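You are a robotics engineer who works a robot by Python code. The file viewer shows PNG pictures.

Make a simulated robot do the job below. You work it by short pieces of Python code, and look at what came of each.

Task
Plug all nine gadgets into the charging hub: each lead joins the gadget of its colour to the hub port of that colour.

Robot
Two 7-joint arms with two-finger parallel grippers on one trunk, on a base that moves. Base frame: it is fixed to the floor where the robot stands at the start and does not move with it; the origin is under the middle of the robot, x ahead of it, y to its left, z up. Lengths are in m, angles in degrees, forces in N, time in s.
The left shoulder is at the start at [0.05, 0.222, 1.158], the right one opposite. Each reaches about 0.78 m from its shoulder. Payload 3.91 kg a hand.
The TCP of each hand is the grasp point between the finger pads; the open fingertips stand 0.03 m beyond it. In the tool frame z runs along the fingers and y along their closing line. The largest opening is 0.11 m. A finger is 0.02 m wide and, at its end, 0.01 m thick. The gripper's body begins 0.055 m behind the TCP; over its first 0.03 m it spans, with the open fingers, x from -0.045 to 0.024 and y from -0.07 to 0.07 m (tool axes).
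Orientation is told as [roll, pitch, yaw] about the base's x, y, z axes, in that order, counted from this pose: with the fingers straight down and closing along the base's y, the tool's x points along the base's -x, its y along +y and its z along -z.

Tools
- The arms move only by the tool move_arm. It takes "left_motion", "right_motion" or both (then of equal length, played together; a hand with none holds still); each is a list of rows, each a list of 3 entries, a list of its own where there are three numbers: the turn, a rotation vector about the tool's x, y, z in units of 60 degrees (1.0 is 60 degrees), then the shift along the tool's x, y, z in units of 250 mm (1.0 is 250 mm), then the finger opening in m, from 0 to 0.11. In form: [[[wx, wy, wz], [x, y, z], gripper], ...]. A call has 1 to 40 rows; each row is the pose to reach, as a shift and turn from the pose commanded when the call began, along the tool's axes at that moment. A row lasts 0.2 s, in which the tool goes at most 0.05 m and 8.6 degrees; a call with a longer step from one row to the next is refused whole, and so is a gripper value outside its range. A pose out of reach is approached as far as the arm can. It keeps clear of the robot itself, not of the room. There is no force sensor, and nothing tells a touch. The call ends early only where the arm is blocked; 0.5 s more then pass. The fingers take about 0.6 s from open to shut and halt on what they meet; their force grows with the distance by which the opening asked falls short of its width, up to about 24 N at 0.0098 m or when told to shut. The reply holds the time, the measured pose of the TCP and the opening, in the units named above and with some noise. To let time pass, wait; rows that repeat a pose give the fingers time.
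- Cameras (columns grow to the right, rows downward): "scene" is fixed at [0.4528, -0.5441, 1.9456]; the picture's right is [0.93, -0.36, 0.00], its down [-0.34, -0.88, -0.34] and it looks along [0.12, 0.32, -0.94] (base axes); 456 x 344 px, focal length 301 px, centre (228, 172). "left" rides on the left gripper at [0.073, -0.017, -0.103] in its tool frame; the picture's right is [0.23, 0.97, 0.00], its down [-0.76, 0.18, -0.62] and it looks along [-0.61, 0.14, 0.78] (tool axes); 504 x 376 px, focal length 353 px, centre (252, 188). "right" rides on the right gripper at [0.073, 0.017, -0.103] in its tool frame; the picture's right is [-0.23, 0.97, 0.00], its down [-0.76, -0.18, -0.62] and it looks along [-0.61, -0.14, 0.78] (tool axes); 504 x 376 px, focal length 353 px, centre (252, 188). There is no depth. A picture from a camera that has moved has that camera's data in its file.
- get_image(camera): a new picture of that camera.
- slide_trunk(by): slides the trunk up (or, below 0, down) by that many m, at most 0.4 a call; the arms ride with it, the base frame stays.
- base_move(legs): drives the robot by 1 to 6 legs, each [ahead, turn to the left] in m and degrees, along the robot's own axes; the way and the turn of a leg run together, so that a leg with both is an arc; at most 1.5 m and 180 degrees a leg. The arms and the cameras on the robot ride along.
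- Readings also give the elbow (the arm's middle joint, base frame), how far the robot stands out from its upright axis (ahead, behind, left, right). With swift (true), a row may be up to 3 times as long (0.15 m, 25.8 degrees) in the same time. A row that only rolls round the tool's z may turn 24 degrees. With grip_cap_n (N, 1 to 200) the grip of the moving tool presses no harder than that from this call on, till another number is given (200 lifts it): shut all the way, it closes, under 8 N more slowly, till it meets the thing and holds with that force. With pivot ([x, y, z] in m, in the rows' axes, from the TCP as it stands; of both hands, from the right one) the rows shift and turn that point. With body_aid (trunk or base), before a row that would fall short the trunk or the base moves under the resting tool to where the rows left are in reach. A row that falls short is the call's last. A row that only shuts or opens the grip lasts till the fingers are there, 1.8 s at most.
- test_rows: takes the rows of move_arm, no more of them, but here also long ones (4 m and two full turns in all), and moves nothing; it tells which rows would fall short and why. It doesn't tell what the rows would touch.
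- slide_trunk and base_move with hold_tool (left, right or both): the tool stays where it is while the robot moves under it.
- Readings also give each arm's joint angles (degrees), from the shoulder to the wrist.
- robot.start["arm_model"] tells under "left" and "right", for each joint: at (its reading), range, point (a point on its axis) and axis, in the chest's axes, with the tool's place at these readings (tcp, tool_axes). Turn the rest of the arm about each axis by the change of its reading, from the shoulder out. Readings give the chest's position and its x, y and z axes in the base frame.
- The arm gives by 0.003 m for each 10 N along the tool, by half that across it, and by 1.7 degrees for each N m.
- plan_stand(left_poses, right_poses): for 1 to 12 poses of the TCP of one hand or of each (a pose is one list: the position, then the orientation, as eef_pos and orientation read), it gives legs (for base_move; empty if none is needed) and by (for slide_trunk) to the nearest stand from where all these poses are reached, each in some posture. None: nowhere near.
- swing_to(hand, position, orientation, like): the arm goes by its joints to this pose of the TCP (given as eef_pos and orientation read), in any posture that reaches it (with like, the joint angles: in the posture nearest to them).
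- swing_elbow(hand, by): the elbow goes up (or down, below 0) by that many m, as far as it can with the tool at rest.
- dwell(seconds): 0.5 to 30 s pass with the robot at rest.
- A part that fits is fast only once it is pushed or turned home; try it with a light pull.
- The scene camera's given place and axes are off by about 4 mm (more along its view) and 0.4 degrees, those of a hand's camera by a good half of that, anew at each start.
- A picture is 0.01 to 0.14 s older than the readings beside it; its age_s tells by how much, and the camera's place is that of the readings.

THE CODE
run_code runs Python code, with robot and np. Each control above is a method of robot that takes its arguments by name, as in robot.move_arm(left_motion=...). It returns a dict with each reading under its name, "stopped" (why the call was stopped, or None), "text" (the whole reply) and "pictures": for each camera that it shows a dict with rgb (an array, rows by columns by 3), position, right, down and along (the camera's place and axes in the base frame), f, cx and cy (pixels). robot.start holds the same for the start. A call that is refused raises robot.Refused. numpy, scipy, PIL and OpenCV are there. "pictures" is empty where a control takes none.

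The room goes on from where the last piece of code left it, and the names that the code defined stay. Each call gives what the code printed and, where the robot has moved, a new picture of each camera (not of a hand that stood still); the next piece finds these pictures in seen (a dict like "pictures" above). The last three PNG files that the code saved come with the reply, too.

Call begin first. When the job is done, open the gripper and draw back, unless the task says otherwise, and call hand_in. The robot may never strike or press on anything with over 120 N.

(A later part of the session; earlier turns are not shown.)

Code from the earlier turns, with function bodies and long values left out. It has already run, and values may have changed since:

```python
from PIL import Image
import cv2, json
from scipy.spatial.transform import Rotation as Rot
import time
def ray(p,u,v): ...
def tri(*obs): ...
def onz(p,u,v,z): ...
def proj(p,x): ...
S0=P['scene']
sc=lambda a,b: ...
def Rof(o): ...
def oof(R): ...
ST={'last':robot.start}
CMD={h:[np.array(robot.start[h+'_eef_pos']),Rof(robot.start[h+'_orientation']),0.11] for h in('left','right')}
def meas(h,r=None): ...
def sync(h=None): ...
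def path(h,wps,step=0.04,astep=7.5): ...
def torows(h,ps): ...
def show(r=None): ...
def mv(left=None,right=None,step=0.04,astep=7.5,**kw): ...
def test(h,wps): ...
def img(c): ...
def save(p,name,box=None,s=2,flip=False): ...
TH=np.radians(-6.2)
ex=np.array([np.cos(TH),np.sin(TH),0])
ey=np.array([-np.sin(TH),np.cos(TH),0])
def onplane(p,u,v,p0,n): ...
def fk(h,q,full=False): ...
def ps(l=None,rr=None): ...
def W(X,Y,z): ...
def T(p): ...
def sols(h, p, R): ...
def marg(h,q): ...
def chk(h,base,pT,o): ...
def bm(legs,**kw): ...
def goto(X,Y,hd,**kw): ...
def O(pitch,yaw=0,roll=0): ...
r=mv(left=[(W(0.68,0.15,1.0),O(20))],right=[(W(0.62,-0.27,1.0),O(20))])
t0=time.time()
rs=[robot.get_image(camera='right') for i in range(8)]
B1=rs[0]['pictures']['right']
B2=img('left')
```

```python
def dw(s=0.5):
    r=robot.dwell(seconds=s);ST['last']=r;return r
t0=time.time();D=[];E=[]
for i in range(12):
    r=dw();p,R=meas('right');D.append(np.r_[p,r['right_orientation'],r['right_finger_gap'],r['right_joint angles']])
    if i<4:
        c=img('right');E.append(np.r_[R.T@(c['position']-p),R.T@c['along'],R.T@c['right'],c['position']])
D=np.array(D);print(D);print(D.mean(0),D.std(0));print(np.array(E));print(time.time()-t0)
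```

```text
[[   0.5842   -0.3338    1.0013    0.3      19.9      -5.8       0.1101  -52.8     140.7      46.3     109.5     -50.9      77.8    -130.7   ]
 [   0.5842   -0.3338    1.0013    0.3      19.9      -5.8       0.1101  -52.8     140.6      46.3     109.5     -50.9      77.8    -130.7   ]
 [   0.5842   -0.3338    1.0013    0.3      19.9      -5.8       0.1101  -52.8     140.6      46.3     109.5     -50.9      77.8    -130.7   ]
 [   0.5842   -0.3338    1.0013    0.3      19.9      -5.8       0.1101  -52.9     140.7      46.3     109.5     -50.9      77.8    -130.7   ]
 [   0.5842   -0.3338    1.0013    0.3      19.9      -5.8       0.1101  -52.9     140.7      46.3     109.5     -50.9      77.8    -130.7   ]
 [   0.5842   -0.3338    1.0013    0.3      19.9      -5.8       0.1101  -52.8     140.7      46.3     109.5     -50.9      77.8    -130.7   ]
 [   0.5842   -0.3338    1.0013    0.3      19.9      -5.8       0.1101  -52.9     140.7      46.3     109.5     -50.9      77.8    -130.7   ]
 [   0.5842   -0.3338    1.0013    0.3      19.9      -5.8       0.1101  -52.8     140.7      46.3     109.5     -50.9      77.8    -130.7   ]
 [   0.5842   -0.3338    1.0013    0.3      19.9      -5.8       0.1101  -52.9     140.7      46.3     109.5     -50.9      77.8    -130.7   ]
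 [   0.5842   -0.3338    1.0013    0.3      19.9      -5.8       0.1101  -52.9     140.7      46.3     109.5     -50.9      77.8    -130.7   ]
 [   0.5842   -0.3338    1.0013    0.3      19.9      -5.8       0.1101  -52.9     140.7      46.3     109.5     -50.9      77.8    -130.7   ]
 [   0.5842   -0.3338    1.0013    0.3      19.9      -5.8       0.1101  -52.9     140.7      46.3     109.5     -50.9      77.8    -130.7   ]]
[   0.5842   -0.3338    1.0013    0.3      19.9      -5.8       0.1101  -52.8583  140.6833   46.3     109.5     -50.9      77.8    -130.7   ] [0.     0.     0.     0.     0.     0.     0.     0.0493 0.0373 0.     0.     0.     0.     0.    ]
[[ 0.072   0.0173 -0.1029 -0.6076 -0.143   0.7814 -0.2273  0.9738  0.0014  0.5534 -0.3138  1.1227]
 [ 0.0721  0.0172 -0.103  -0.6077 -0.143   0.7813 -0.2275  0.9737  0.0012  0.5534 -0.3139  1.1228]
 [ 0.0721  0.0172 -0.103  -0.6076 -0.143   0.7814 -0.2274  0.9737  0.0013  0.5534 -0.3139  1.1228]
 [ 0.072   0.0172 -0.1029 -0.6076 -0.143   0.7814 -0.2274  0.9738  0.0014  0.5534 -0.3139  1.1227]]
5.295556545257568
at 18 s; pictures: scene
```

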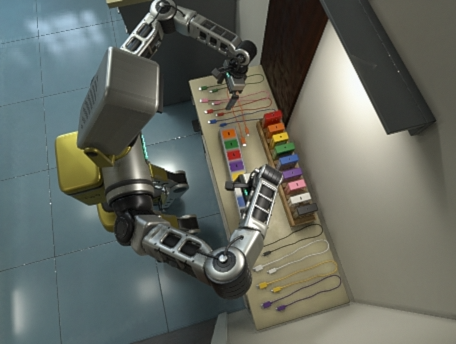

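```python
p0=CMD['right'][0].copy();E=[];ims=[]
for i,d in enumerate([[.01,0,0],[0,0,0],[0,.01,0],[0,0,0],[0,0,.01],[0,0,0],[.001,0,0],[.002,0,0],[.003,0,0],[0,0,0]]):
    r=mv(right=[(p0+d,)]);dw();c=img('right');p,R=meas('right');ims.append(c)
    E.append(np.r_[(p-p0-d)*1e3,(c['position']-d-B1['position'])*1e3,(c['along']-B1['along'])*1e3,r['right_orientation']])
print(np.round(np.array(E),2))
g=lambda c:cv2.cvtColor(c['rgb'],cv2.COLOR_RGB2GRAY).astype(np.float32)[120:210,140:260]
for c in ims: print(np.round(cv2.phaseCorrelate(g(B1),g(c),cv2.createHanningWindow((120,90),cv2.CV_32F))[0],2), np.round(proj(c,onz(B1,200,165,0.895))-[200,165],2))
```

```text
[[-2.51  1.18  2.3   0.2  -0.3  -0.8  -0.7  -0.3  -0.1   0.3  19.9  -5.8 ]
 [-1.51  2.18 -0.7   0.6  -0.6   0.    0.5  -1.2   0.4   0.3  19.9  -5.8 ]
 [-1.41 -0.42  1.3  -0.5  -1.5  -1.1   0.    1.3  -0.2   0.3  19.9  -5.8 ]
 [-3.51  1.48  2.   -0.7  -0.9  -0.7  -1.1  -0.3  -0.3   0.3  19.9  -5.8 ]
 [-3.41  0.48  1.   -0.2  -1.6  -0.6  -0.3  -0.3  -0.1   0.3  19.9  -5.8 ]
 [-2.71  0.08  1.3   0.8  -1.5  -1.1  -1.9  -0.1  -0.6   0.3  19.9  -5.8 ]
 [-1.41  0.88  1.6   0.7  -2.4   0.   -0.6   0.1  -0.2   0.3  19.9  -5.8 ]
 [-1.41 -0.32  1.7   0.4  -1.8   0.6  -0.6   0.3  -0.2   0.2  20.   -5.9 ]
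 [-0.11 -0.02  2.4   2.2  -0.5  -0.6  -1.5   0.7  -0.6   0.2  19.8  -5.7 ]
 [-0.61 -1.52  1.9   1.7  -1.3  -0.6  -0.7   0.5  -0.3   0.2  19.8  -5.7 ]]
[ -5.14 -13.57] [ -5.08 -13.7 ]
[ 0.16 -0.83] [ 0.86 -1.36]
[-11.86   3.53] [-12.08   4.68]
[1.12 0.51] [1.6  1.18]
[ 4.19 -3.77] [ 5.15 -3.86]
[ 1.02 -0.53] [ 1.55 -0.63]
[ 0.53 -3.43] [ 2.42 -3.08]
[ 0.57 -4.93] [ 1.4  -4.15]
[-0.83 -7.15] [-2.34 -6.48]
[ 1.99 -2.8 ] [ 0.64 -2.45]
at 29 s; pictures: scene
```

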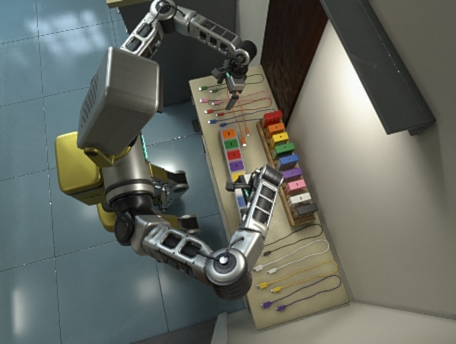

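```python
def trunk(by,**kw):
    r=robot.slide_trunk(by=by,**kw);ST['last']=r
    if r['stopped']: print('STOPPED',r['stopped'])
    sync();return r
def swing(h,p,R,like=None):
    kw={} if like is None else {'like':[float(a) for a in like]}
    r=robot.swing_to(hand=h,position=[float(a) for a in p],orientation=[float(a) for a in oof(R)],**kw);ST['last']=r
    if r['stopped']: print('STOPPED',r['stopped']);sync(h)
    else: CMD[h][0]=np.array(p);CMD[h][1]=R
    return r
r=mv(left=[(W(0.62,0.17,1.1),O(0))],right=[(W(0.62,-0.27,1.1),O(0))])
trunk(0.075)
bm([[0,-25],[-0.22,0],[0,25]]);show()
p=CMD['right'][0]
r=swing('right',p,O(0),[105,42,-100,100,-62,98,-125]);show()
```

```text
left [0.4411, 0.2149, 1.1737] [-0.3, 0.0, -6.6] 0.11 [118.7, 61.3, -97.4, 117.8, -69.3, 99.1, -123.1] elb [0.2996, 0.4592, 1.3087]
right [0.3897, -0.224, 1.1771] [-0.1, 0.0, -6.4] 0.1101 [-34.9, 134.1, 51.5, 118.3, -55.9, 79.8, -123.2] elb [0.1952, -0.4359, 1.4083]
t 35.7 base [0.0557, 0.0093, -6.0] chest [0.0568, 0.0094, 1.2345] out [0.408, 0.293, 0.538, 0.495]
left [0.4412, 0.2147, 1.1738] [-0.3, 0.0, -6.6] 0.11 [119.0, 61.2, -97.8, 117.9, -69.2, 98.9, -123.1] elb [0.2943, 0.4605, 1.3135]
right [0.391, -0.2232, 1.1777] [-0.1, 0.4, -6.4] 0.1101 [122.1, 52.6, -100.5, 118.1, -65.7, 94.6, -115.0] elb [0.227, -0.4591, 1.3356]
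t 41.3 base [0.0557, 0.0093, -6.0] chest [0.057, 0.0093, 1.2348] out [0.408, 0.293, 0.538, 0.51]
at 41 s; pictures: scene, right, left
```

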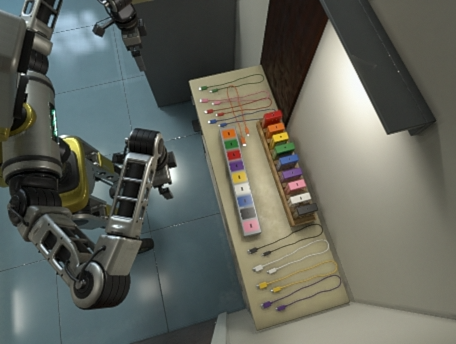

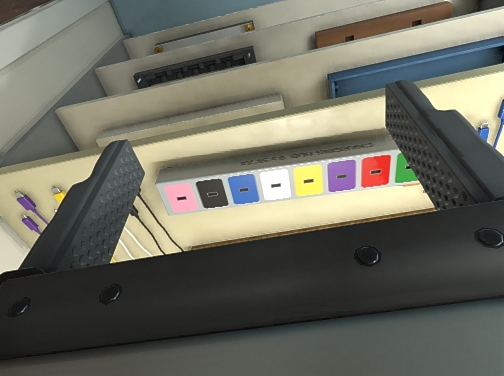

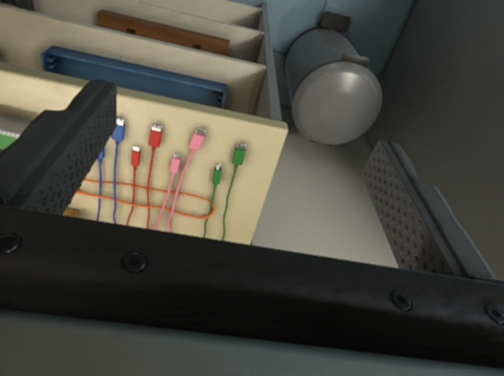

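```python
x,e=tri((B1,175.3,168),(seen['right'],181,198));print(T(x),e)
bm([[0.19,0]]);show()
CAMP={'left':np.array([0.073,-0.017,-0.103]),'right':np.array([0.073,0.017,-0.103])}
def camaxes(h):
    c=robot.start['pictures'][h];R=Rof(robot.start[h+'_orientation']);return R.T@np.array([c['right'],c['down'],c['along']]).T
CAMR={h:camaxes(h) for h in CAMP};print(CAMR)
def lookpose(h,tgt,R,d,u=252,v=110):
    dr=CAMR[h]@np.array([(u-252)/352.9,(v-188)/352.9,1]);dr/=np.linalg.norm(dr)
    return np.array(tgt)-R@(CAMP[h]+d*dr)
CAL={'left':[],'right':[]}
def view(h,tgt,R,d,u=252,v=110,store=None):
    p=lookpose(h,tgt,R,d,u,v)
    t=test(h,[(p,R)])
    if 'every row' not in t: print('no reach',t);return None
    mv(**{h:[(p,R)]});dw();c=img(h);c['tcp']=meas(h);c['h']=h
    if store is not None: store.append(c)
    return c
for (Y,pi,ya,ro,d) in [(-0.2,0,0,0,.26),(-0.2,-20,0,0,.26),(-0.2,40,0,0,.24),(-0.2,5,35,0,.24),(-0.2,5,-35,0,.24),(-0.28,0,10,20,.24),(-0.15,0,10,-20,.24),(-0.12,0,40,0,.22),(-0.3,5,0,0,.21),(-0.2,5,70,0,.24)]:
    view('right',W(0.64,Y,0.895),O(pi,ya,ro),d,store=CAL['right'])
def sheet(cs,name,n=3,s=1,box=(0,0,504,260)):
    w,hh=int((box[2]-box[0])*s),int((box[3]-box[1])*s);im=Image.new('RGB',(w*n,hh*((len(cs)+n-1)//n)))
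    for i,c in enumerate(cs): im.paste(Image.fromarray(c['rgb']).crop(box).resize((w,hh),Image.BICUBIC),(w*(i%n),hh*(i//n)))
    im.save(name)
sheet(CAL['right'],'r.png');show()
```

```text
[ 0.6364 -0.3389  0.8839] [0.0008748112353706676, 0.0008748112353704127]
left [0.6284, 0.1942, 1.1735] [-0.3, 0.0, -6.5] 0.11 [118.9, 61.2, -97.7, 117.9, -69.2, 98.9, -123.1] elb [0.4863, 0.4385, 1.3131]
right [0.5773, -0.2434, 1.1771] [0.0, 0.0, -6.3] 0.1101 [122.1, 52.9, -100.3, 118.4, -65.8, 94.6, -114.9] elb [0.4113, -0.4787, 1.3361]
t 43.2 base [0.2466, -0.0114, -5.9] chest [0.2444, -0.0105, 1.2356] out [0.408, 0.293, 0.537, 0.511]
{'left': array([[ 0.2277, -0.7613, -0.607 ],
       [ 0.9737,  0.1759,  0.1447],
       [-0.0033, -0.6241,  0.7813]]), 'right': array([[-0.2265, -0.7621, -0.6065],
       [ 0.974 , -0.1772, -0.1411],
       [ 0.0001, -0.6227,  0.7824]])}
no reach right hand would fall short: row 1 (row 1: joint 4 at its end (1 is at the shoulder); short by 0.007 m and 3.0 degrees; the last pose is in reach with the trunk moved by -0.15 m; with body_aid the robot looks for a place from which the rows are in reach)
no reach right hand would fall short: row 3, 4 (row 3: joint 7 at its end (1 is at the shoulder); short by 0.005 m and 4.0 degrees; another posture of the arm reaches the last pose; with body_aid the robot looks for a place from which the rows are in reach)
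left [0.6285, 0.1943, 1.1736] [-0.3, 0.0, -6.5] 0.11 [118.9, 61.3, -97.8, 117.9, -69.3, 98.8, -123.1] elb [0.4827, 0.4408, 1.3077]
right [0.5931, -0.363, 0.9821] [0.3, 5.2, -6.1] 0.1101 [98.4, 67.0, -112.7, 110.2, -88.4, 78.4, -137.9] elb [0.3754, -0.5162, 1.2481]
t 61.0 base [0.2471, -0.0114, -5.9] chest [0.2448, -0.0112, 1.2352] out [0.451, 0.293, 0.537, 0.557]
at 61 s; pictures: scene, right, left, r.png
```

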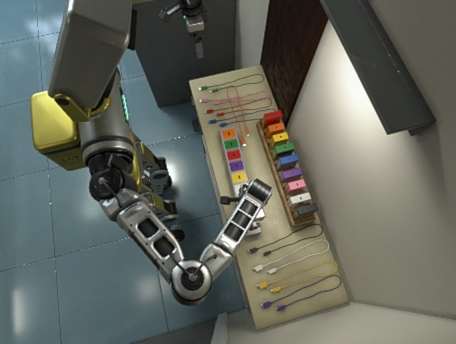

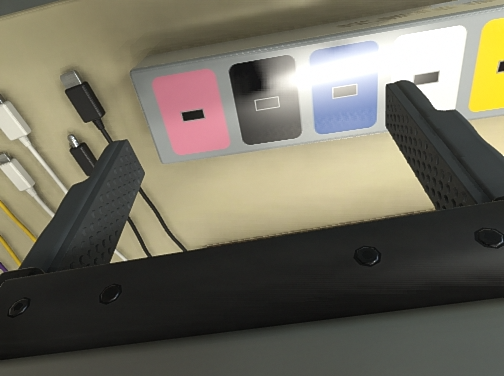

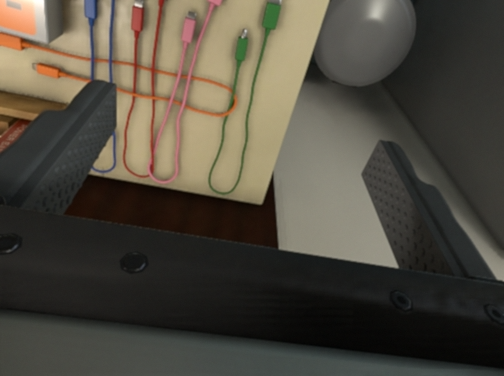

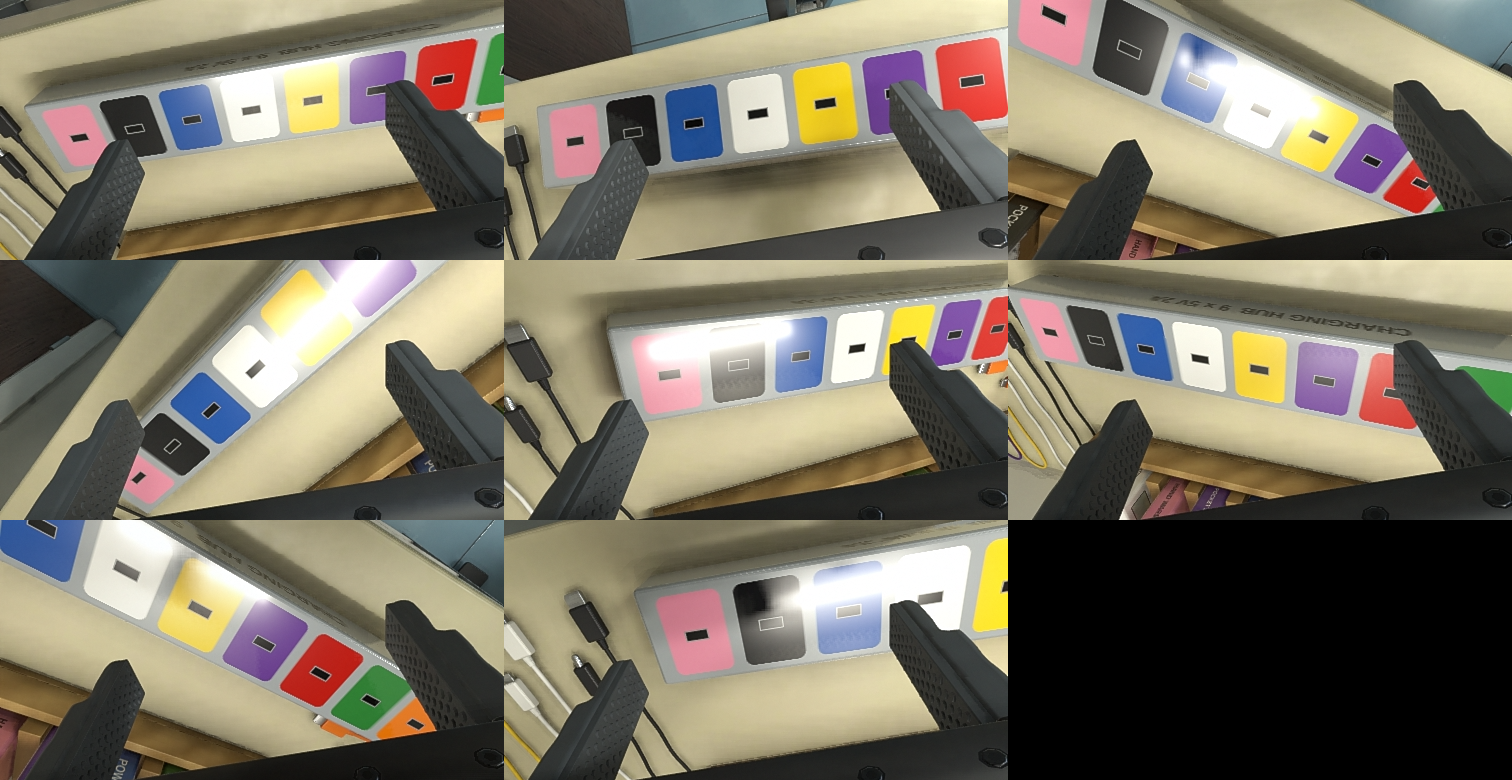

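```python
mv(right=[(W(0.62,-0.3,1.08),O(0))])
GV=[]
for (Y,pi,ya,ro,d) in [(-0.28,0,0,0,.22),(-0.28,-20,0,0,.24),(-0.17,0,10,0,.22),(-0.17,-20,0,0,.24)]:
    view('right',W(0.825,Y,0.965),O(pi,ya,ro),d,store=GV)
mv(right=[(W(0.62,-0.36,1.15),O(0))])
for (Y,pi,ya,ro,d) in [(-0.03,0,-10,0,.24),(-0.03,-15,-20,0,.24),(-0.03,40,0,0,.24),(-0.03,5,25,0,.24),(-0.05,5,-40,0,.24),(-0.02,0,-10,-20,.24),(-0.05,0,-20,15,.24),(-0.08,20,-30,0,.22),(0.0,25,0,0,.2)]:
    view('left',W(0.65,Y,0.89),O(pi,ya,ro),d,store=CAL['left'])
mv(left=[(W(0.62,0.05,1.1),O(0))])
for (Y,pi,ya,ro,d) in [(-0.03,0,-10,0,.22),(-0.03,-20,-10,0,.24)]:
    view('left',W(0.825,Y,0.965),O(pi,ya,ro),d,store=GV)
sheet(CAL['left'],'l.png');sheet(GV,'g.png',2,1.6);show()
```

```text
no reach left hand would fall short: row 3 (row 3: joint 2 at its end (1 is at the shoulder); short by 0.008 m and 4.0 degrees; no clear posture reaches the last pose from here; it does with the base 0.1 m ahead and 0.0 to the left; it does with the tool turned by [-3.0, -30.0, 0.0] degrees about the base axes; with body_aid the robot looks for a place from which the rows are in reach)
left [0.7511, -0.1096, 1.0614] [-0.1, -19.9, -16.1] 0.11 [100.8, 5.6, -103.4, 79.8, -95.3, 71.1, -113.7] elb [0.6116, 0.1846, 1.2826]
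right [0.5813, -0.4243, 1.1496] [-0.1, -0.1, -6.1] 0.1101 [121.2, 76.3, -105.4, 107.9, -78.6, 102.0, -148.0] elb [0.3194, -0.5302, 1.2745]
t 93.0 base [0.2471, -0.0114, -5.9] chest [0.2458, -0.0098, 1.2338] out [0.544, 0.293, 0.295, 0.57]
at 93 s; pictures: scene, right, left, l.png, g.png
```

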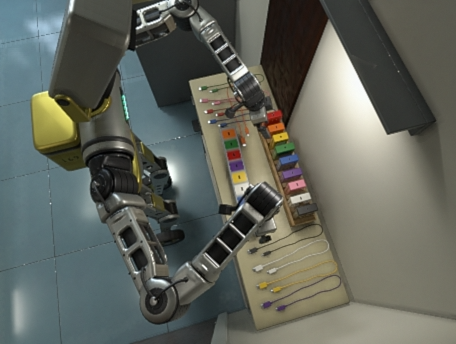

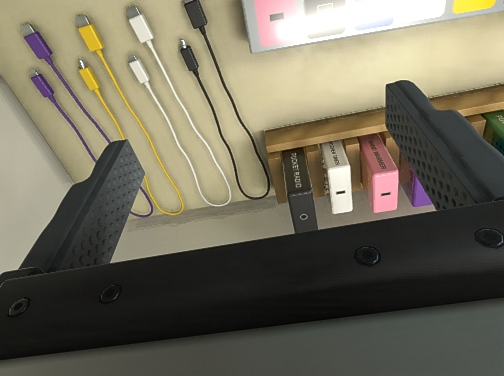

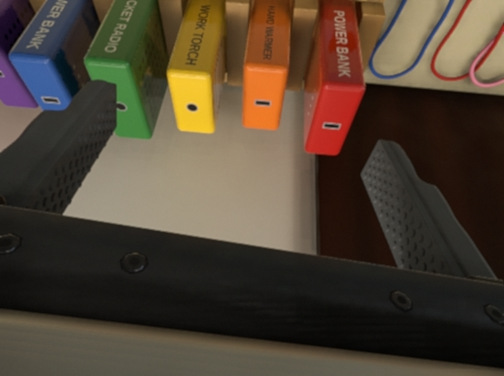

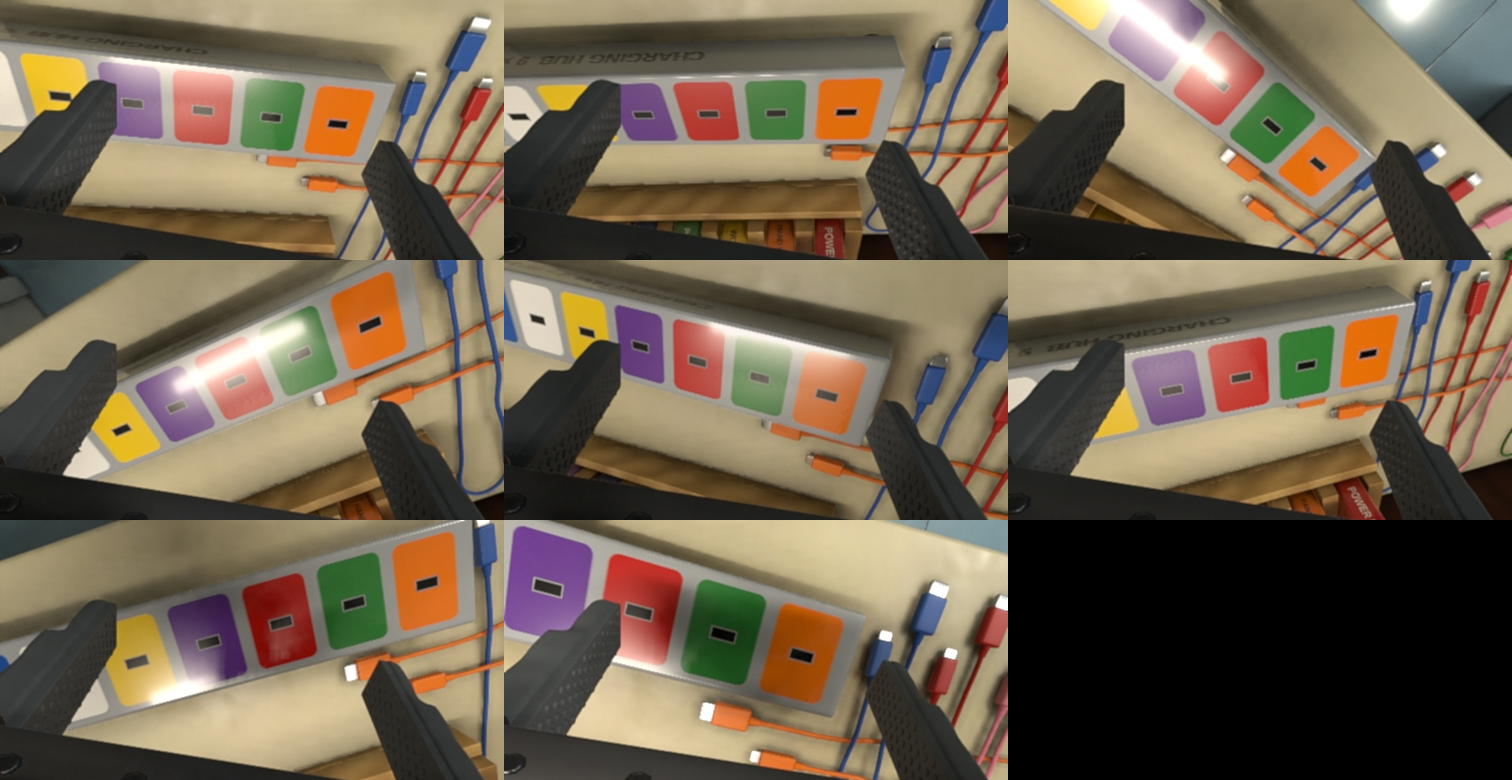

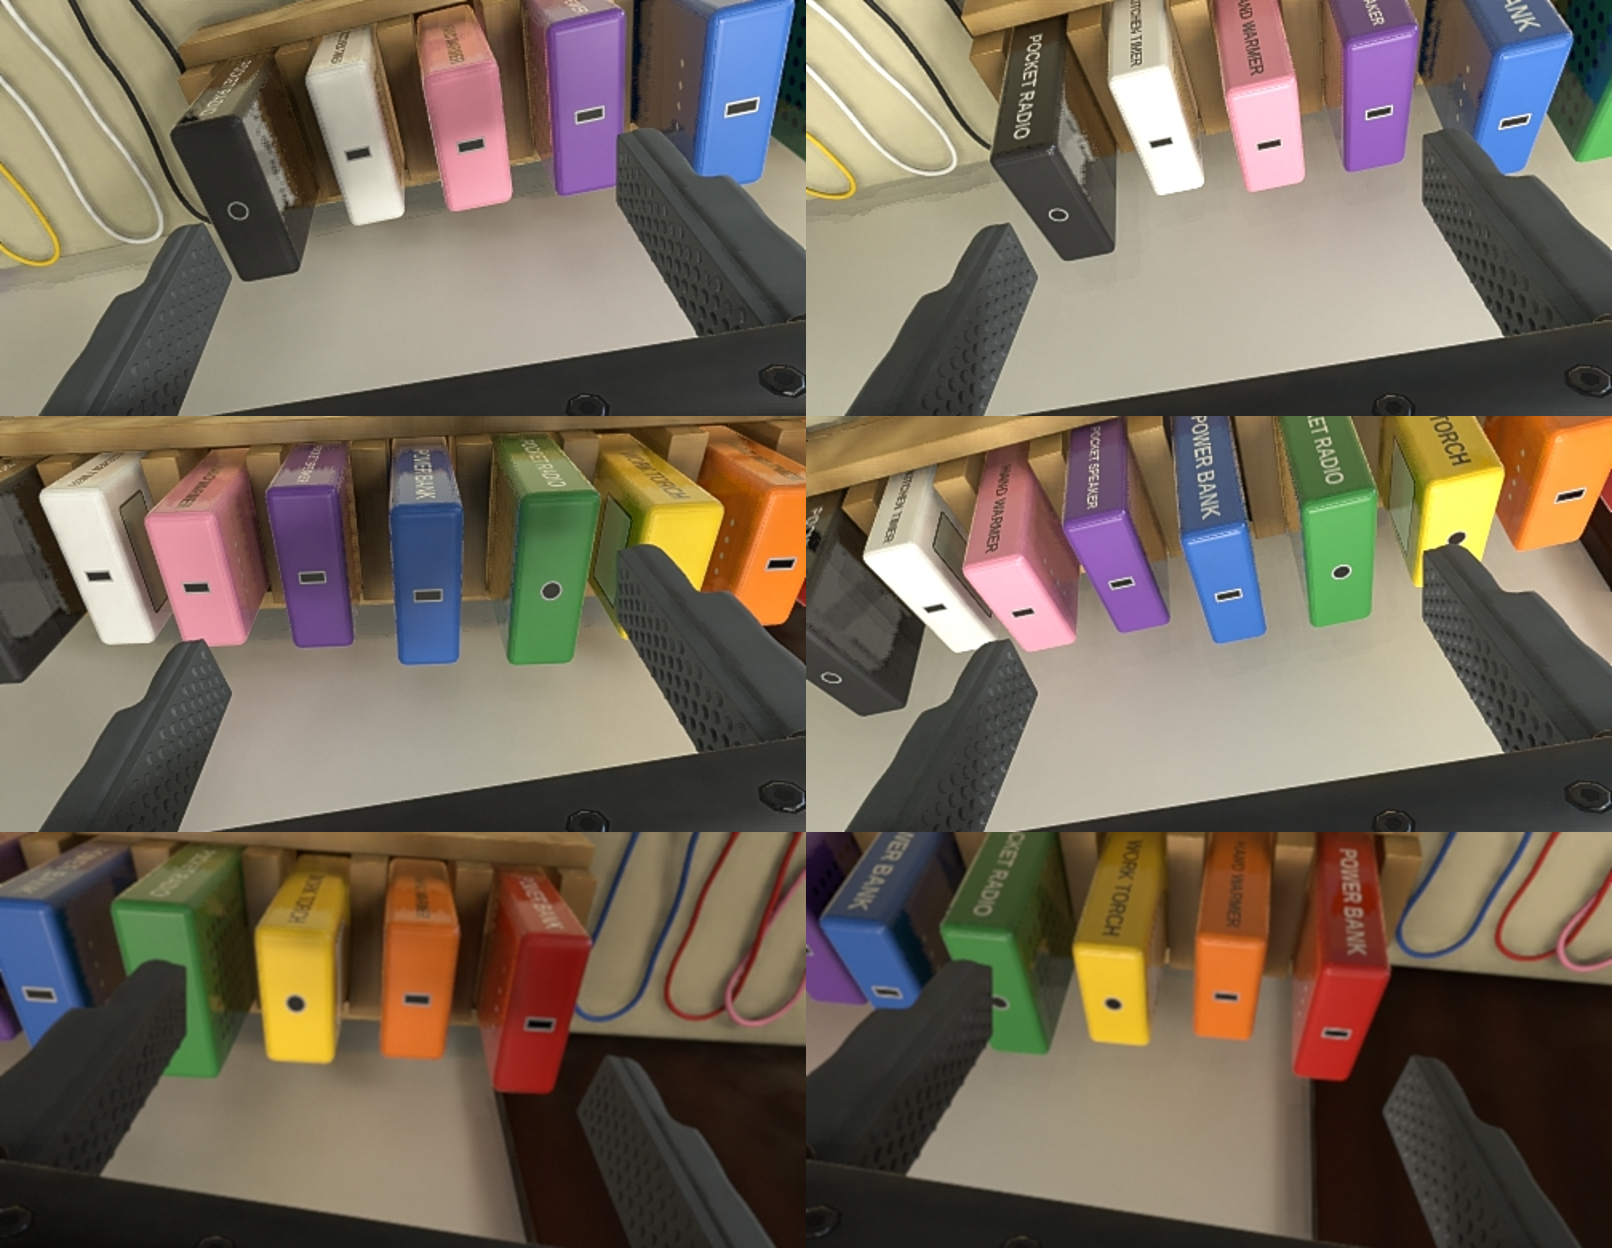

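```python
from scipy.optimize import least_squares
from scipy import ndimage as ndi
def projs(c,X):
    d=X-c['position'];z=d@c['along']
    return np.stack([c['cx']+c['f']*(d@c['right'])/z,c['cy']+c['f']*(d@c['down'])/z],-1)
def ortho(c,cen,hw,hh,res,ea=None,eb=None):
    # picture columns run along ea (default -ey), rows along eb (default -ex); pixel centres at +0.5
    ea=-ey if ea is None else ea; eb=-ex if eb is None else eb
    a=np.arange(-round(hw/res),round(hw/res)+1)*res;b=np.arange(-round(hh/res),round(hh/res)+1)*res
    X=cen+a[None,:,None]*ea+b[:,None,None]*eb
    uv=(projs(c,X)-0.5).astype(np.float32)
    return cv2.remap(c['rgb'],uv[...,0],uv[...,1],cv2.INTER_CUBIC)
def symc(c,cen,hw=0.009,hh=0.0055,s=0.003,res=0.0002):
    cen=np.array(cen,float)
    for it in range(2):
        I=ortho(c,cen,hw+s,hh+s,res).astype(np.float32).mean(2)
        I=I-ndi.gaussian_filter(I,0.0015/res)
        n=round(s/res);Tm=I[n:-n,n:-n][::-1,::-1].copy()
        M=cv2.matchTemplate(I,Tm,cv2.TM_CCOEFF_NORMED);j,i=np.unravel_index(M.argmax(),M.shape);sc_=M.max()
        di=dj=0
        if 0<i<2*n: di=0.5*(M[j,i-1]-M[j,i+1])/(M[j,i-1]-2*M[j,i]+M[j,i+1])
        if 0<j<2*n: dj=0.5*(M[j-1,i]-M[j+1,i])/(M[j-1,i]-2*M[j,i]+M[j+1,i])
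        cen=cen-ey*(i+di-n)*res/2-ex*(j+dj-n)*res/2
    return cen,sc_
HN=['orange','green','red','purple','yellow','white','blue','black','pink']
GN=['red','orange','yellow','green','blue','purple','pink','white','black']
sr=[dict(pink=(79,137),black=(135,128),blue=(198,119),white=(251,110),yellow=(313,100),red=(442,79)),
dict(pink=(71,141),blue=(189,124),white=(253,113),yellow=(321,103),red=(468,81)),
dict(pink=(45,16),black=(120,49),white=(253,111),yellow=(311,136),purple=(364,161)),
dict(pink=(138,217),black=(172,186),blue=(211,150),white=(255,108)),
dict(pink=(165,115),black=(234,105),blue=(296,96),white=(353,88),purple=(451,74)),
dict(pink=(42,72),black=(88,80),blue=(137,89),white=(192,98),yellow=(251,109),purple=(316,121)),
dict(white=(126,51),yellow=(199,89),purple=(264,123),red=(320,153),green=(371,180),orange=(415,204)),
dict(pink=(193,115),black=(267,103),blue=(344,91))]
sl=[dict(purple=(132,104),red=(202,110),green=(271,117),orange=(338,123)),
dict(white=(15,117),purple=(140,115),red=(204,114),green=(272,113),orange=(342,112)),
dict(green=(264,125),orange=(310,163)),
dict(yellow=(121,170),purple=(176,146),red=(235,121),green=(300,94),orange=(371,64)),
dict(white=(33,59),yellow=(82,72),purple=(136,86),red=(193,101),green=(255,117),orange=(323,135)),
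dict(purple=(164,130),red=(233,117),green=(298,105),orange=(360,94)),
dict(yellow=(137,142),purple=(208,122),red=(281,102),green=(354,83),orange=(427,63)),
dict(purple=(44,68),red=(135,92),green=(218,114),orange=(297,136))]
sg=[dict(black=(238,211),white=(357,154),pink=(470,146),purple=(590,115),blue=(742,106)),
dict(black=(252,214),white=(355,143),pink=(462,145),purple=(573,112),blue=(709,122)),
dict(white=(98,160),pink=(196,171),purple=(313,162),blue=(427,180),green=(551,175),orange=(781,148)),
dict(black=(25,262),white=(129,192),pink=(217,196),purple=(316,167),blue=(422,179),green=(535,156),orange=(765,79)),
dict(blue=(39,162),yellow=(295,171),orange=(417,167),red=(539,192)),
dict(blue=(81,160),yellow=(307,171),orange=(420,164),red=(530,201))]
VIEWS=CAL['right']+CAL['left']+GV;OBS=[]
for i,(c,s) in enumerate(zip(VIEWS,sr+sl+sg)):
    g=i>=16
    for k,(u,v) in s.items():
        if g:u/=1.6;v/=1.6
        x0=onz(c,u+.5,v+.5,0.96 if g else 0.89)
        x,q=symc(c,x0,*((0.006,0.0045) if g else (0.009,0.0055)))
        uv=proj(c,x)
        if q>0.6 and np.linalg.norm(uv-[u+.5,v+.5])<2.5: OBS.append((i,('g' if g else 'h')+k,uv))
        else: print('drop',i,k,q,uv,u,v)
def Cm(c): return np.array([c['right'],c['down'],c['along']]).T
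def adj(c,m):
    C=Cm(c);o=dict(c);o['position']=c['position']+C@m[:3];C2=C@Rot.from_rotvec(m[3:6]).as_matrix()
    o['right'],o['down'],o['along']=C2.T;return o
def unpack(x):
    M={'left':x[:6],'right':x[6:12]};h=x[12:17];pts={}
    for i,k in enumerate(HN): pts['h'+k]=W(h[0]+(4-i)*h[3]*-np.sin(h[4]),h[1]+(4-i)*h[3]*np.cos(h[4]),h[2])
    for i,k in enumerate(GN): pts['g'+k]=W(*x[17+3*i:20+3*i])
    return M,pts,x[44:].reshape(-1,6)
def resid(x):
    M,pts,V=unpack(x);cs=[adj(adj(c,M[c['h']]),V[i]) for i,c in enumerate(VIEWS)]
    r=[(proj(cs[i],pts[k])-uv)/0.2 for i,k,uv in OBS]
    return np.r_[np.ravel(r),(V/np.array([.0006]*3+[.0012]*3)).ravel(),x[:12]/np.array(([.003]*3+[.005]*3)*2)]
x0=np.r_[np.zeros(12),0.645,-0.154,0.89,0.046,-0.05,np.ravel([[0.827,0.034-0.047*i,0.96] for i in range(9)]),np.zeros(6*len(VIEWS))]
sol=least_squares(resid,x0,x_scale=1e-3,loss='soft_l1');MNT,PT,V=unpack(sol.x)
sd=np.sqrt(np.diag(np.linalg.inv(sol.jac.T@sol.jac)))
print(MNT,sd[:17]);print(sol.x[12:17],np.degrees(sol.x[16]));print('rms px',np.sqrt(np.mean(sol.fun[:2*len(OBS)]**2))*.2,V.std(0))
for k,v in PT.items():print(k,T(v))
```

```text
drop 0 blue 0.48371047 [194.3426 119.4808] 198 119
{'left': array([ 0.0023,  0.0005, -0.0025, -0.0005, -0.0018,  0.    ]), 'right': array([-0.0017,  0.0019, -0.0058, -0.0005,  0.0033, -0.0017])} [0.0007 0.0009 0.0011 0.0028 0.0018 0.0017 0.0007 0.0008 0.0011 0.002  0.0013 0.0018 0.0006 0.0005 0.0008 0.0002 0.002 ]
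[ 0.6463 -0.154   0.8906  0.0462 -0.0569] -3.258752100355193
rms px 0.04233701216017495 [0.0003 0.0005 0.0004 0.0003 0.0004 0.0004]
horange [0.6568 0.0305 0.8906]
hgreen [ 0.6542 -0.0156  0.8906]
hred [ 0.6515 -0.0618  0.8906]
hpurple [ 0.6489 -0.1079  0.8906]
hyellow [ 0.6463 -0.154   0.8906]
hwhite [ 0.6437 -0.2001  0.8906]
hblue [ 0.641  -0.2462  0.8906]
hblack [ 0.6384 -0.2923  0.8906]
hpink [ 0.6358 -0.3385  0.8906]
gred [0.8247 0.0235 0.9726]
gorange [ 0.8243 -0.0229  0.9577]
gyellow [ 0.8241 -0.0694  0.9678]
ggreen [ 0.8239 -0.1159  0.9729]
gblue [ 0.8237 -0.1623  0.9728]
gpurple [ 0.8233 -0.2087  0.9529]
gpink [ 0.8231 -0.2551  0.9581]
gwhite [ 0.8228 -0.3014  0.9431]
gblack [ 0.8224 -0.3475  0.9736]
at 93 s; pictures: none, as the robot has not moved
```

```python
# nominal mount from all views
NOM={}
for h in('left','right'):
    cs=[c for c in VIEWS if c['h']==h]
    pos=np.array([c['tcp'][1].T@(c['position']-c['tcp'][0]) for c in cs]);rot=Rot.from_matrix([c['tcp'][1].T@Cm(c) for c in cs]).mean().as_matrix()
    print(h,pos.mean(0),pos.std(0));print(rot)
    n=dict(position=CAMP[h],right=rot[:,0],down=rot[:,1],along=rot[:,2],f=352.9,cx=252,cy=188);NOM[h]=n
    a=adj(n,MNT[h]);print(a['position'])
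    for sy in(-1,1):
        for sx in(1,-1):
            X=np.array([sx*0.01,sy*0.055,0.03]);print(X,proj(n,X),proj(a,X))
im=Image.new('RGB',(1280,1600))
for i,(c,bx) in enumerate([(CAL['right'][7],(95,125,175,225)),(CAL['right'][7],(360,70,440,170)),(CAL['left'][0],(65,70,145,170)),(CAL['left'][0],(340,125,420,225))]):
    im.paste(Image.fromarray(c['rgb']).crop(bx).resize((640,800),Image.BICUBIC),(640*(i%2),800*(i//2)))
im.save('f.png')
```

```text
left [ 0.0725 -0.0171 -0.1032] [0.0009 0.0008 0.0009]
[[ 0.227  -0.7617 -0.6068]
 [ 0.9739  0.1775  0.1415]
 [-0.0001 -0.6231  0.7821]]
[ 0.0747 -0.015  -0.1053]
[ 0.01  -0.055  0.03 ] [119.6844  80.6713] [116.9383  81.3109]
[-0.01  -0.055  0.03 ] [119.7068 125.4919] [117.2453 125.2976]
[0.01  0.055 0.03 ] [381.1904 136.8408] [374.5028 136.3797]
[-0.01   0.055  0.03 ] [361.9272 173.28  ] [356.0437 172.3076]
right [ 0.073   0.0168 -0.1021] [0.0007 0.001  0.0008]
[[-0.2276 -0.7614 -0.6071]
 [ 0.9738 -0.1781 -0.1416]
 [-0.0003 -0.6234  0.7819]]
[ 0.0754  0.0159 -0.1087]
[ 0.01  -0.055  0.03 ] [122.7842 136.8057] [129.9566 134.0045]
[-0.01  -0.055  0.03 ] [142.076  173.2338] [147.9813 169.4444]
[0.01  0.055 0.03 ] [384.2727  80.4507] [381.8834  80.2779]
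[-0.01   0.055  0.03 ] [384.2745 125.2793] [381.9036 123.4197]
at 93 s; pictures: f.png
```

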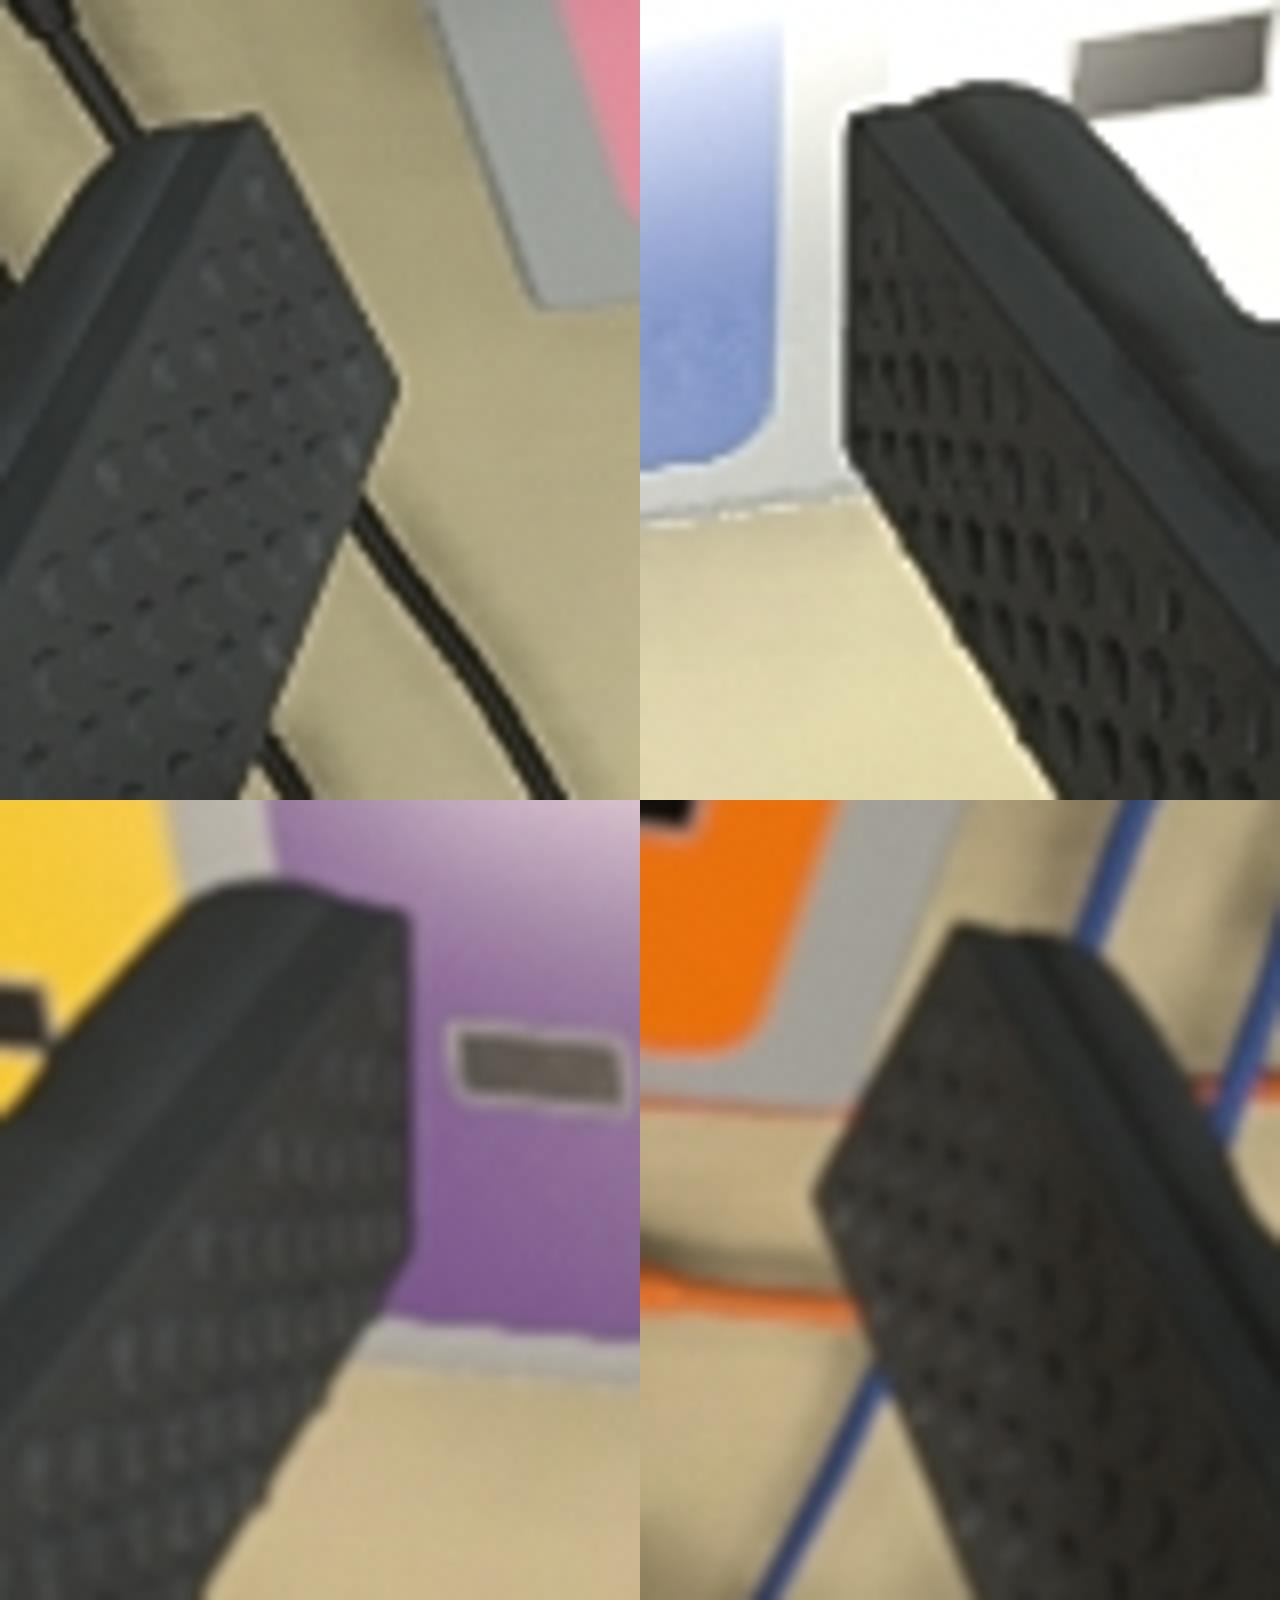

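```python
FC={'right':[(1,-1,127.25,139.25),(-1,-1,145.1,173.5),(1,1,385.75,84.5),(-1,1,385.6,126.9)],
    'left':[(1,-1,116.5,84.1),(-1,-1,116.7,126.5),(1,1,379.75,140),(-1,1,361.4,174.4)]}
def resid2(x):
    r=list(resid(x[:-4]));w,g,z,xo=x[-4:];M=unpack(x[:-4])[0]
    for h in FC:
        a=adj(NOM[h],M[h])
        for sx,sy,u,v in FC[h]: r+=list((proj(a,[xo+sx*w,sy*g,z])-[u,v])/0.5)
    return np.r_[r,(w-.01)/.001,(g-.055)/.0007,(z-.03)/.001,xo/.0003]
sol2=least_squares(resid2,np.r_[sol.x,.01,.055,.03,0],x_scale=1e-3,loss='soft_l1');MNT,PT,V=unpack(sol2.x[:-4])
print(MNT,sol2.x[-4:],sol2.x[12:17],np.round(sol2.fun[-20:],1))
for k,v in PT.items():print(k,T(v))
CAM={h:adj(NOM[h],MNT[h]) for h in NOM}
VC=[adj(adj(c,MNT[c['h']]),V[i]) for i,c in enumerate(VIEWS)]
def ofig(c,cen,hw,hh,res=0.0001,grid=0.005,ea=None,eb=None):
    I=ortho(c,cen,hw,hh,res,ea,eb).copy();H,Wd=I.shape[:2];cx,cy=Wd//2,H//2;n=round(grid/res)
    for i in range(-20,21):
        for j in range(-20,21):
            cv2.circle(I,(cx+i*n,cy+j*n),2 if(i or j) else 4,(0,255,255),-1)
    return I
def tile(Is,name,n):
    H=max(I.shape[0] for I in Is);Wd=max(I.shape[1] for I in Is);im=Image.new('RGB',(Wd*n,H*((len(Is)+n-1)//n)))
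    for i,I in enumerate(Is): im.paste(Image.fromarray(I),(Wd*(i%n),H*(i//n)))
    im.save(name)
tile([ofig(VC[i],W(0.595,-0.418,0.865),0.018,0.035) for i in(4,7)]+[ofig(VC[i],W(0.60,0.115,0.865),0.018,0.035) for i in(8,15)],'o.png',4)
```

```text
{'left': array([ 0.0011,  0.    , -0.0011,  0.0008, -0.0015,  0.0006]), 'right': array([-0.0017,  0.0003, -0.0042, -0.0014,  0.0031, -0.0013])} [ 0.0096  0.0555  0.0287 -0.    ] [ 0.6458 -0.1544  0.89    0.0459 -0.0574] [ 0.4 -0.   0.2 -0.2 -0.1  0.1 -0.3 -1.1 -0.4 -0.2 -0.1  0.5 -0.  -0.1  0.   0.6 -0.4  0.7 -1.3 -0. ]
horange [0.6563 0.0291 0.89  ]
hgreen [ 0.6537 -0.0168  0.89  ]
hred [ 0.6511 -0.0626  0.89  ]
hpurple [ 0.6484 -0.1085  0.89  ]
hyellow [ 0.6458 -0.1544  0.89  ]
hwhite [ 0.6431 -0.2002  0.89  ]
hblue [ 0.6405 -0.2461  0.89  ]
hblack [ 0.6379 -0.292   0.89  ]
hpink [ 0.6352 -0.3379  0.89  ]
gred [0.8244 0.0222 0.9716]
gorange [ 0.824  -0.0241  0.9567]
gyellow [ 0.8238 -0.0703  0.9668]
ggreen [ 0.8235 -0.1164  0.9719]
gblue [ 0.8233 -0.1626  0.9718]
gpurple [ 0.8229 -0.2088  0.952 ]
gpink [ 0.8226 -0.2549  0.9571]
gwhite [ 0.8223 -0.301   0.9423]
gblack [ 0.8219 -0.3468  0.9726]
at 93 s; pictures: o.png
```

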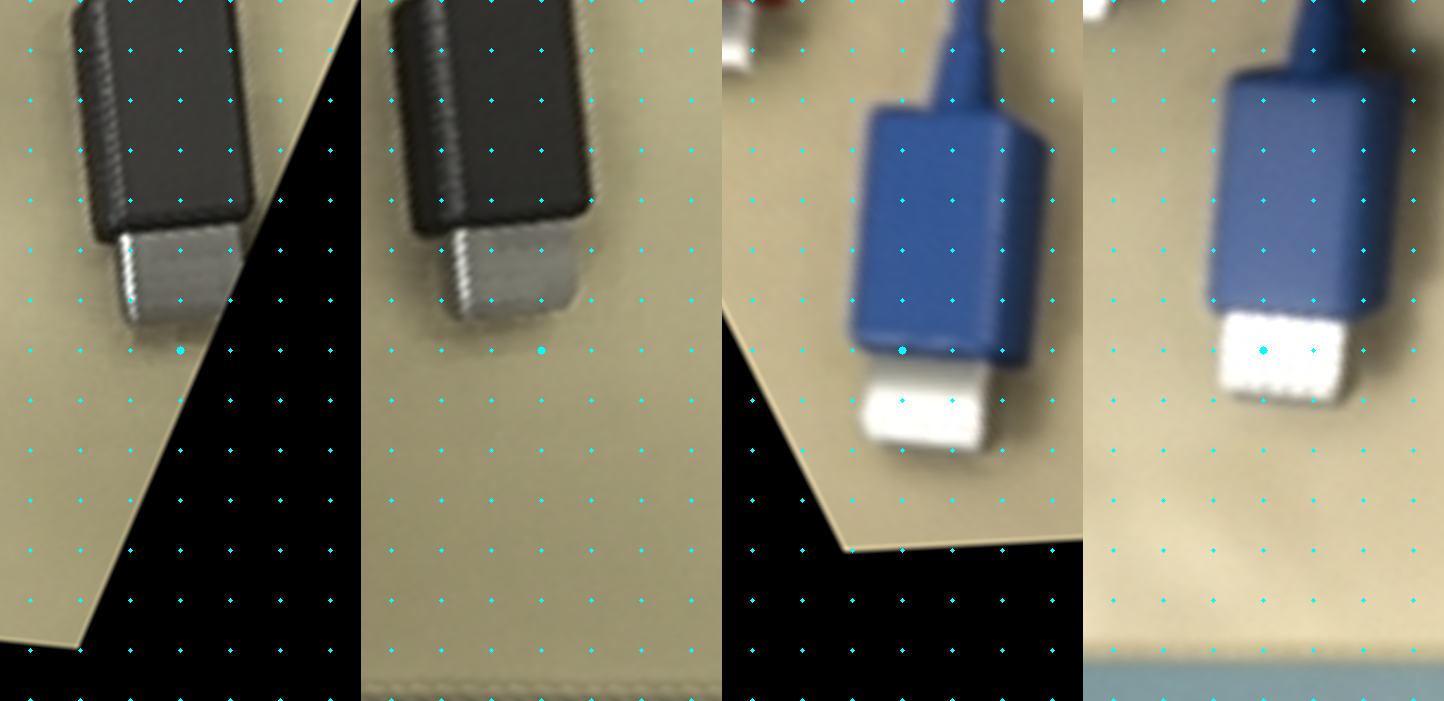

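```python
def sweep(cs,X,Y,hw,hh,zs,res=0.0003):
    out=[]
    for z in zs:
        Is=[ortho(c,W(X,Y,z),hw,hh,res).astype(np.float32) for c in cs]
        Is=[ndi.gaussian_filter(I,(1,1,0))-ndi.gaussian_filter(I,(8,8,0)) for I in Is]
        Is=[(I-I.mean())/I.std() for I in Is]
        out.append(np.mean([(Is[i]*Is[j]).mean() for i in range(len(Is)) for j in range(i)]))
    k=int(np.argmax(out));return zs[k],out[k]
zs=np.arange(0.84,0.87,0.0002)
print('blueA',sweep([VC[i] for i in(8,15,10)],0.612,0.108,0.012,0.02,zs))
print('blueC',sweep([VC[i] for i in(8,15,9,12)],0.65,0.08,0.009,0.016,zs))
print('orange cable',sweep([VC[i] for i in(8,11,15)],0.712,0.05,0.008,0.008,zs))
for z in(0.856,0.858):
    pass
tile([ofig(VC[i],W(0.612,0.108,0.857),0.018,0.03) for i in(8,15,10,12)]+[ofig(VC[i],W(0.652,0.08,0.856),0.018,0.03) for i in(8,15,9,12)],'o.png',4)
for i in (8,15,10,12,9): print(T(VC[i]['position']))
```

```text
blueA (np.float64(0.8537999999999984), np.float32(0.7138429))
blueC (np.float64(0.8547999999999983), np.float32(0.5976147))
orange cable (np.float64(0.857399999999998), np.float32(0.37699106))
[ 0.544 -0.035  1.106]
[ 0.6461 -0.0199  1.0894]
[ 0.584  -0.0873  1.1144]
[0.558  0.049  1.1005]
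[0.4955 0.0009 1.0715]
at 93 s; pictures: o.png
```

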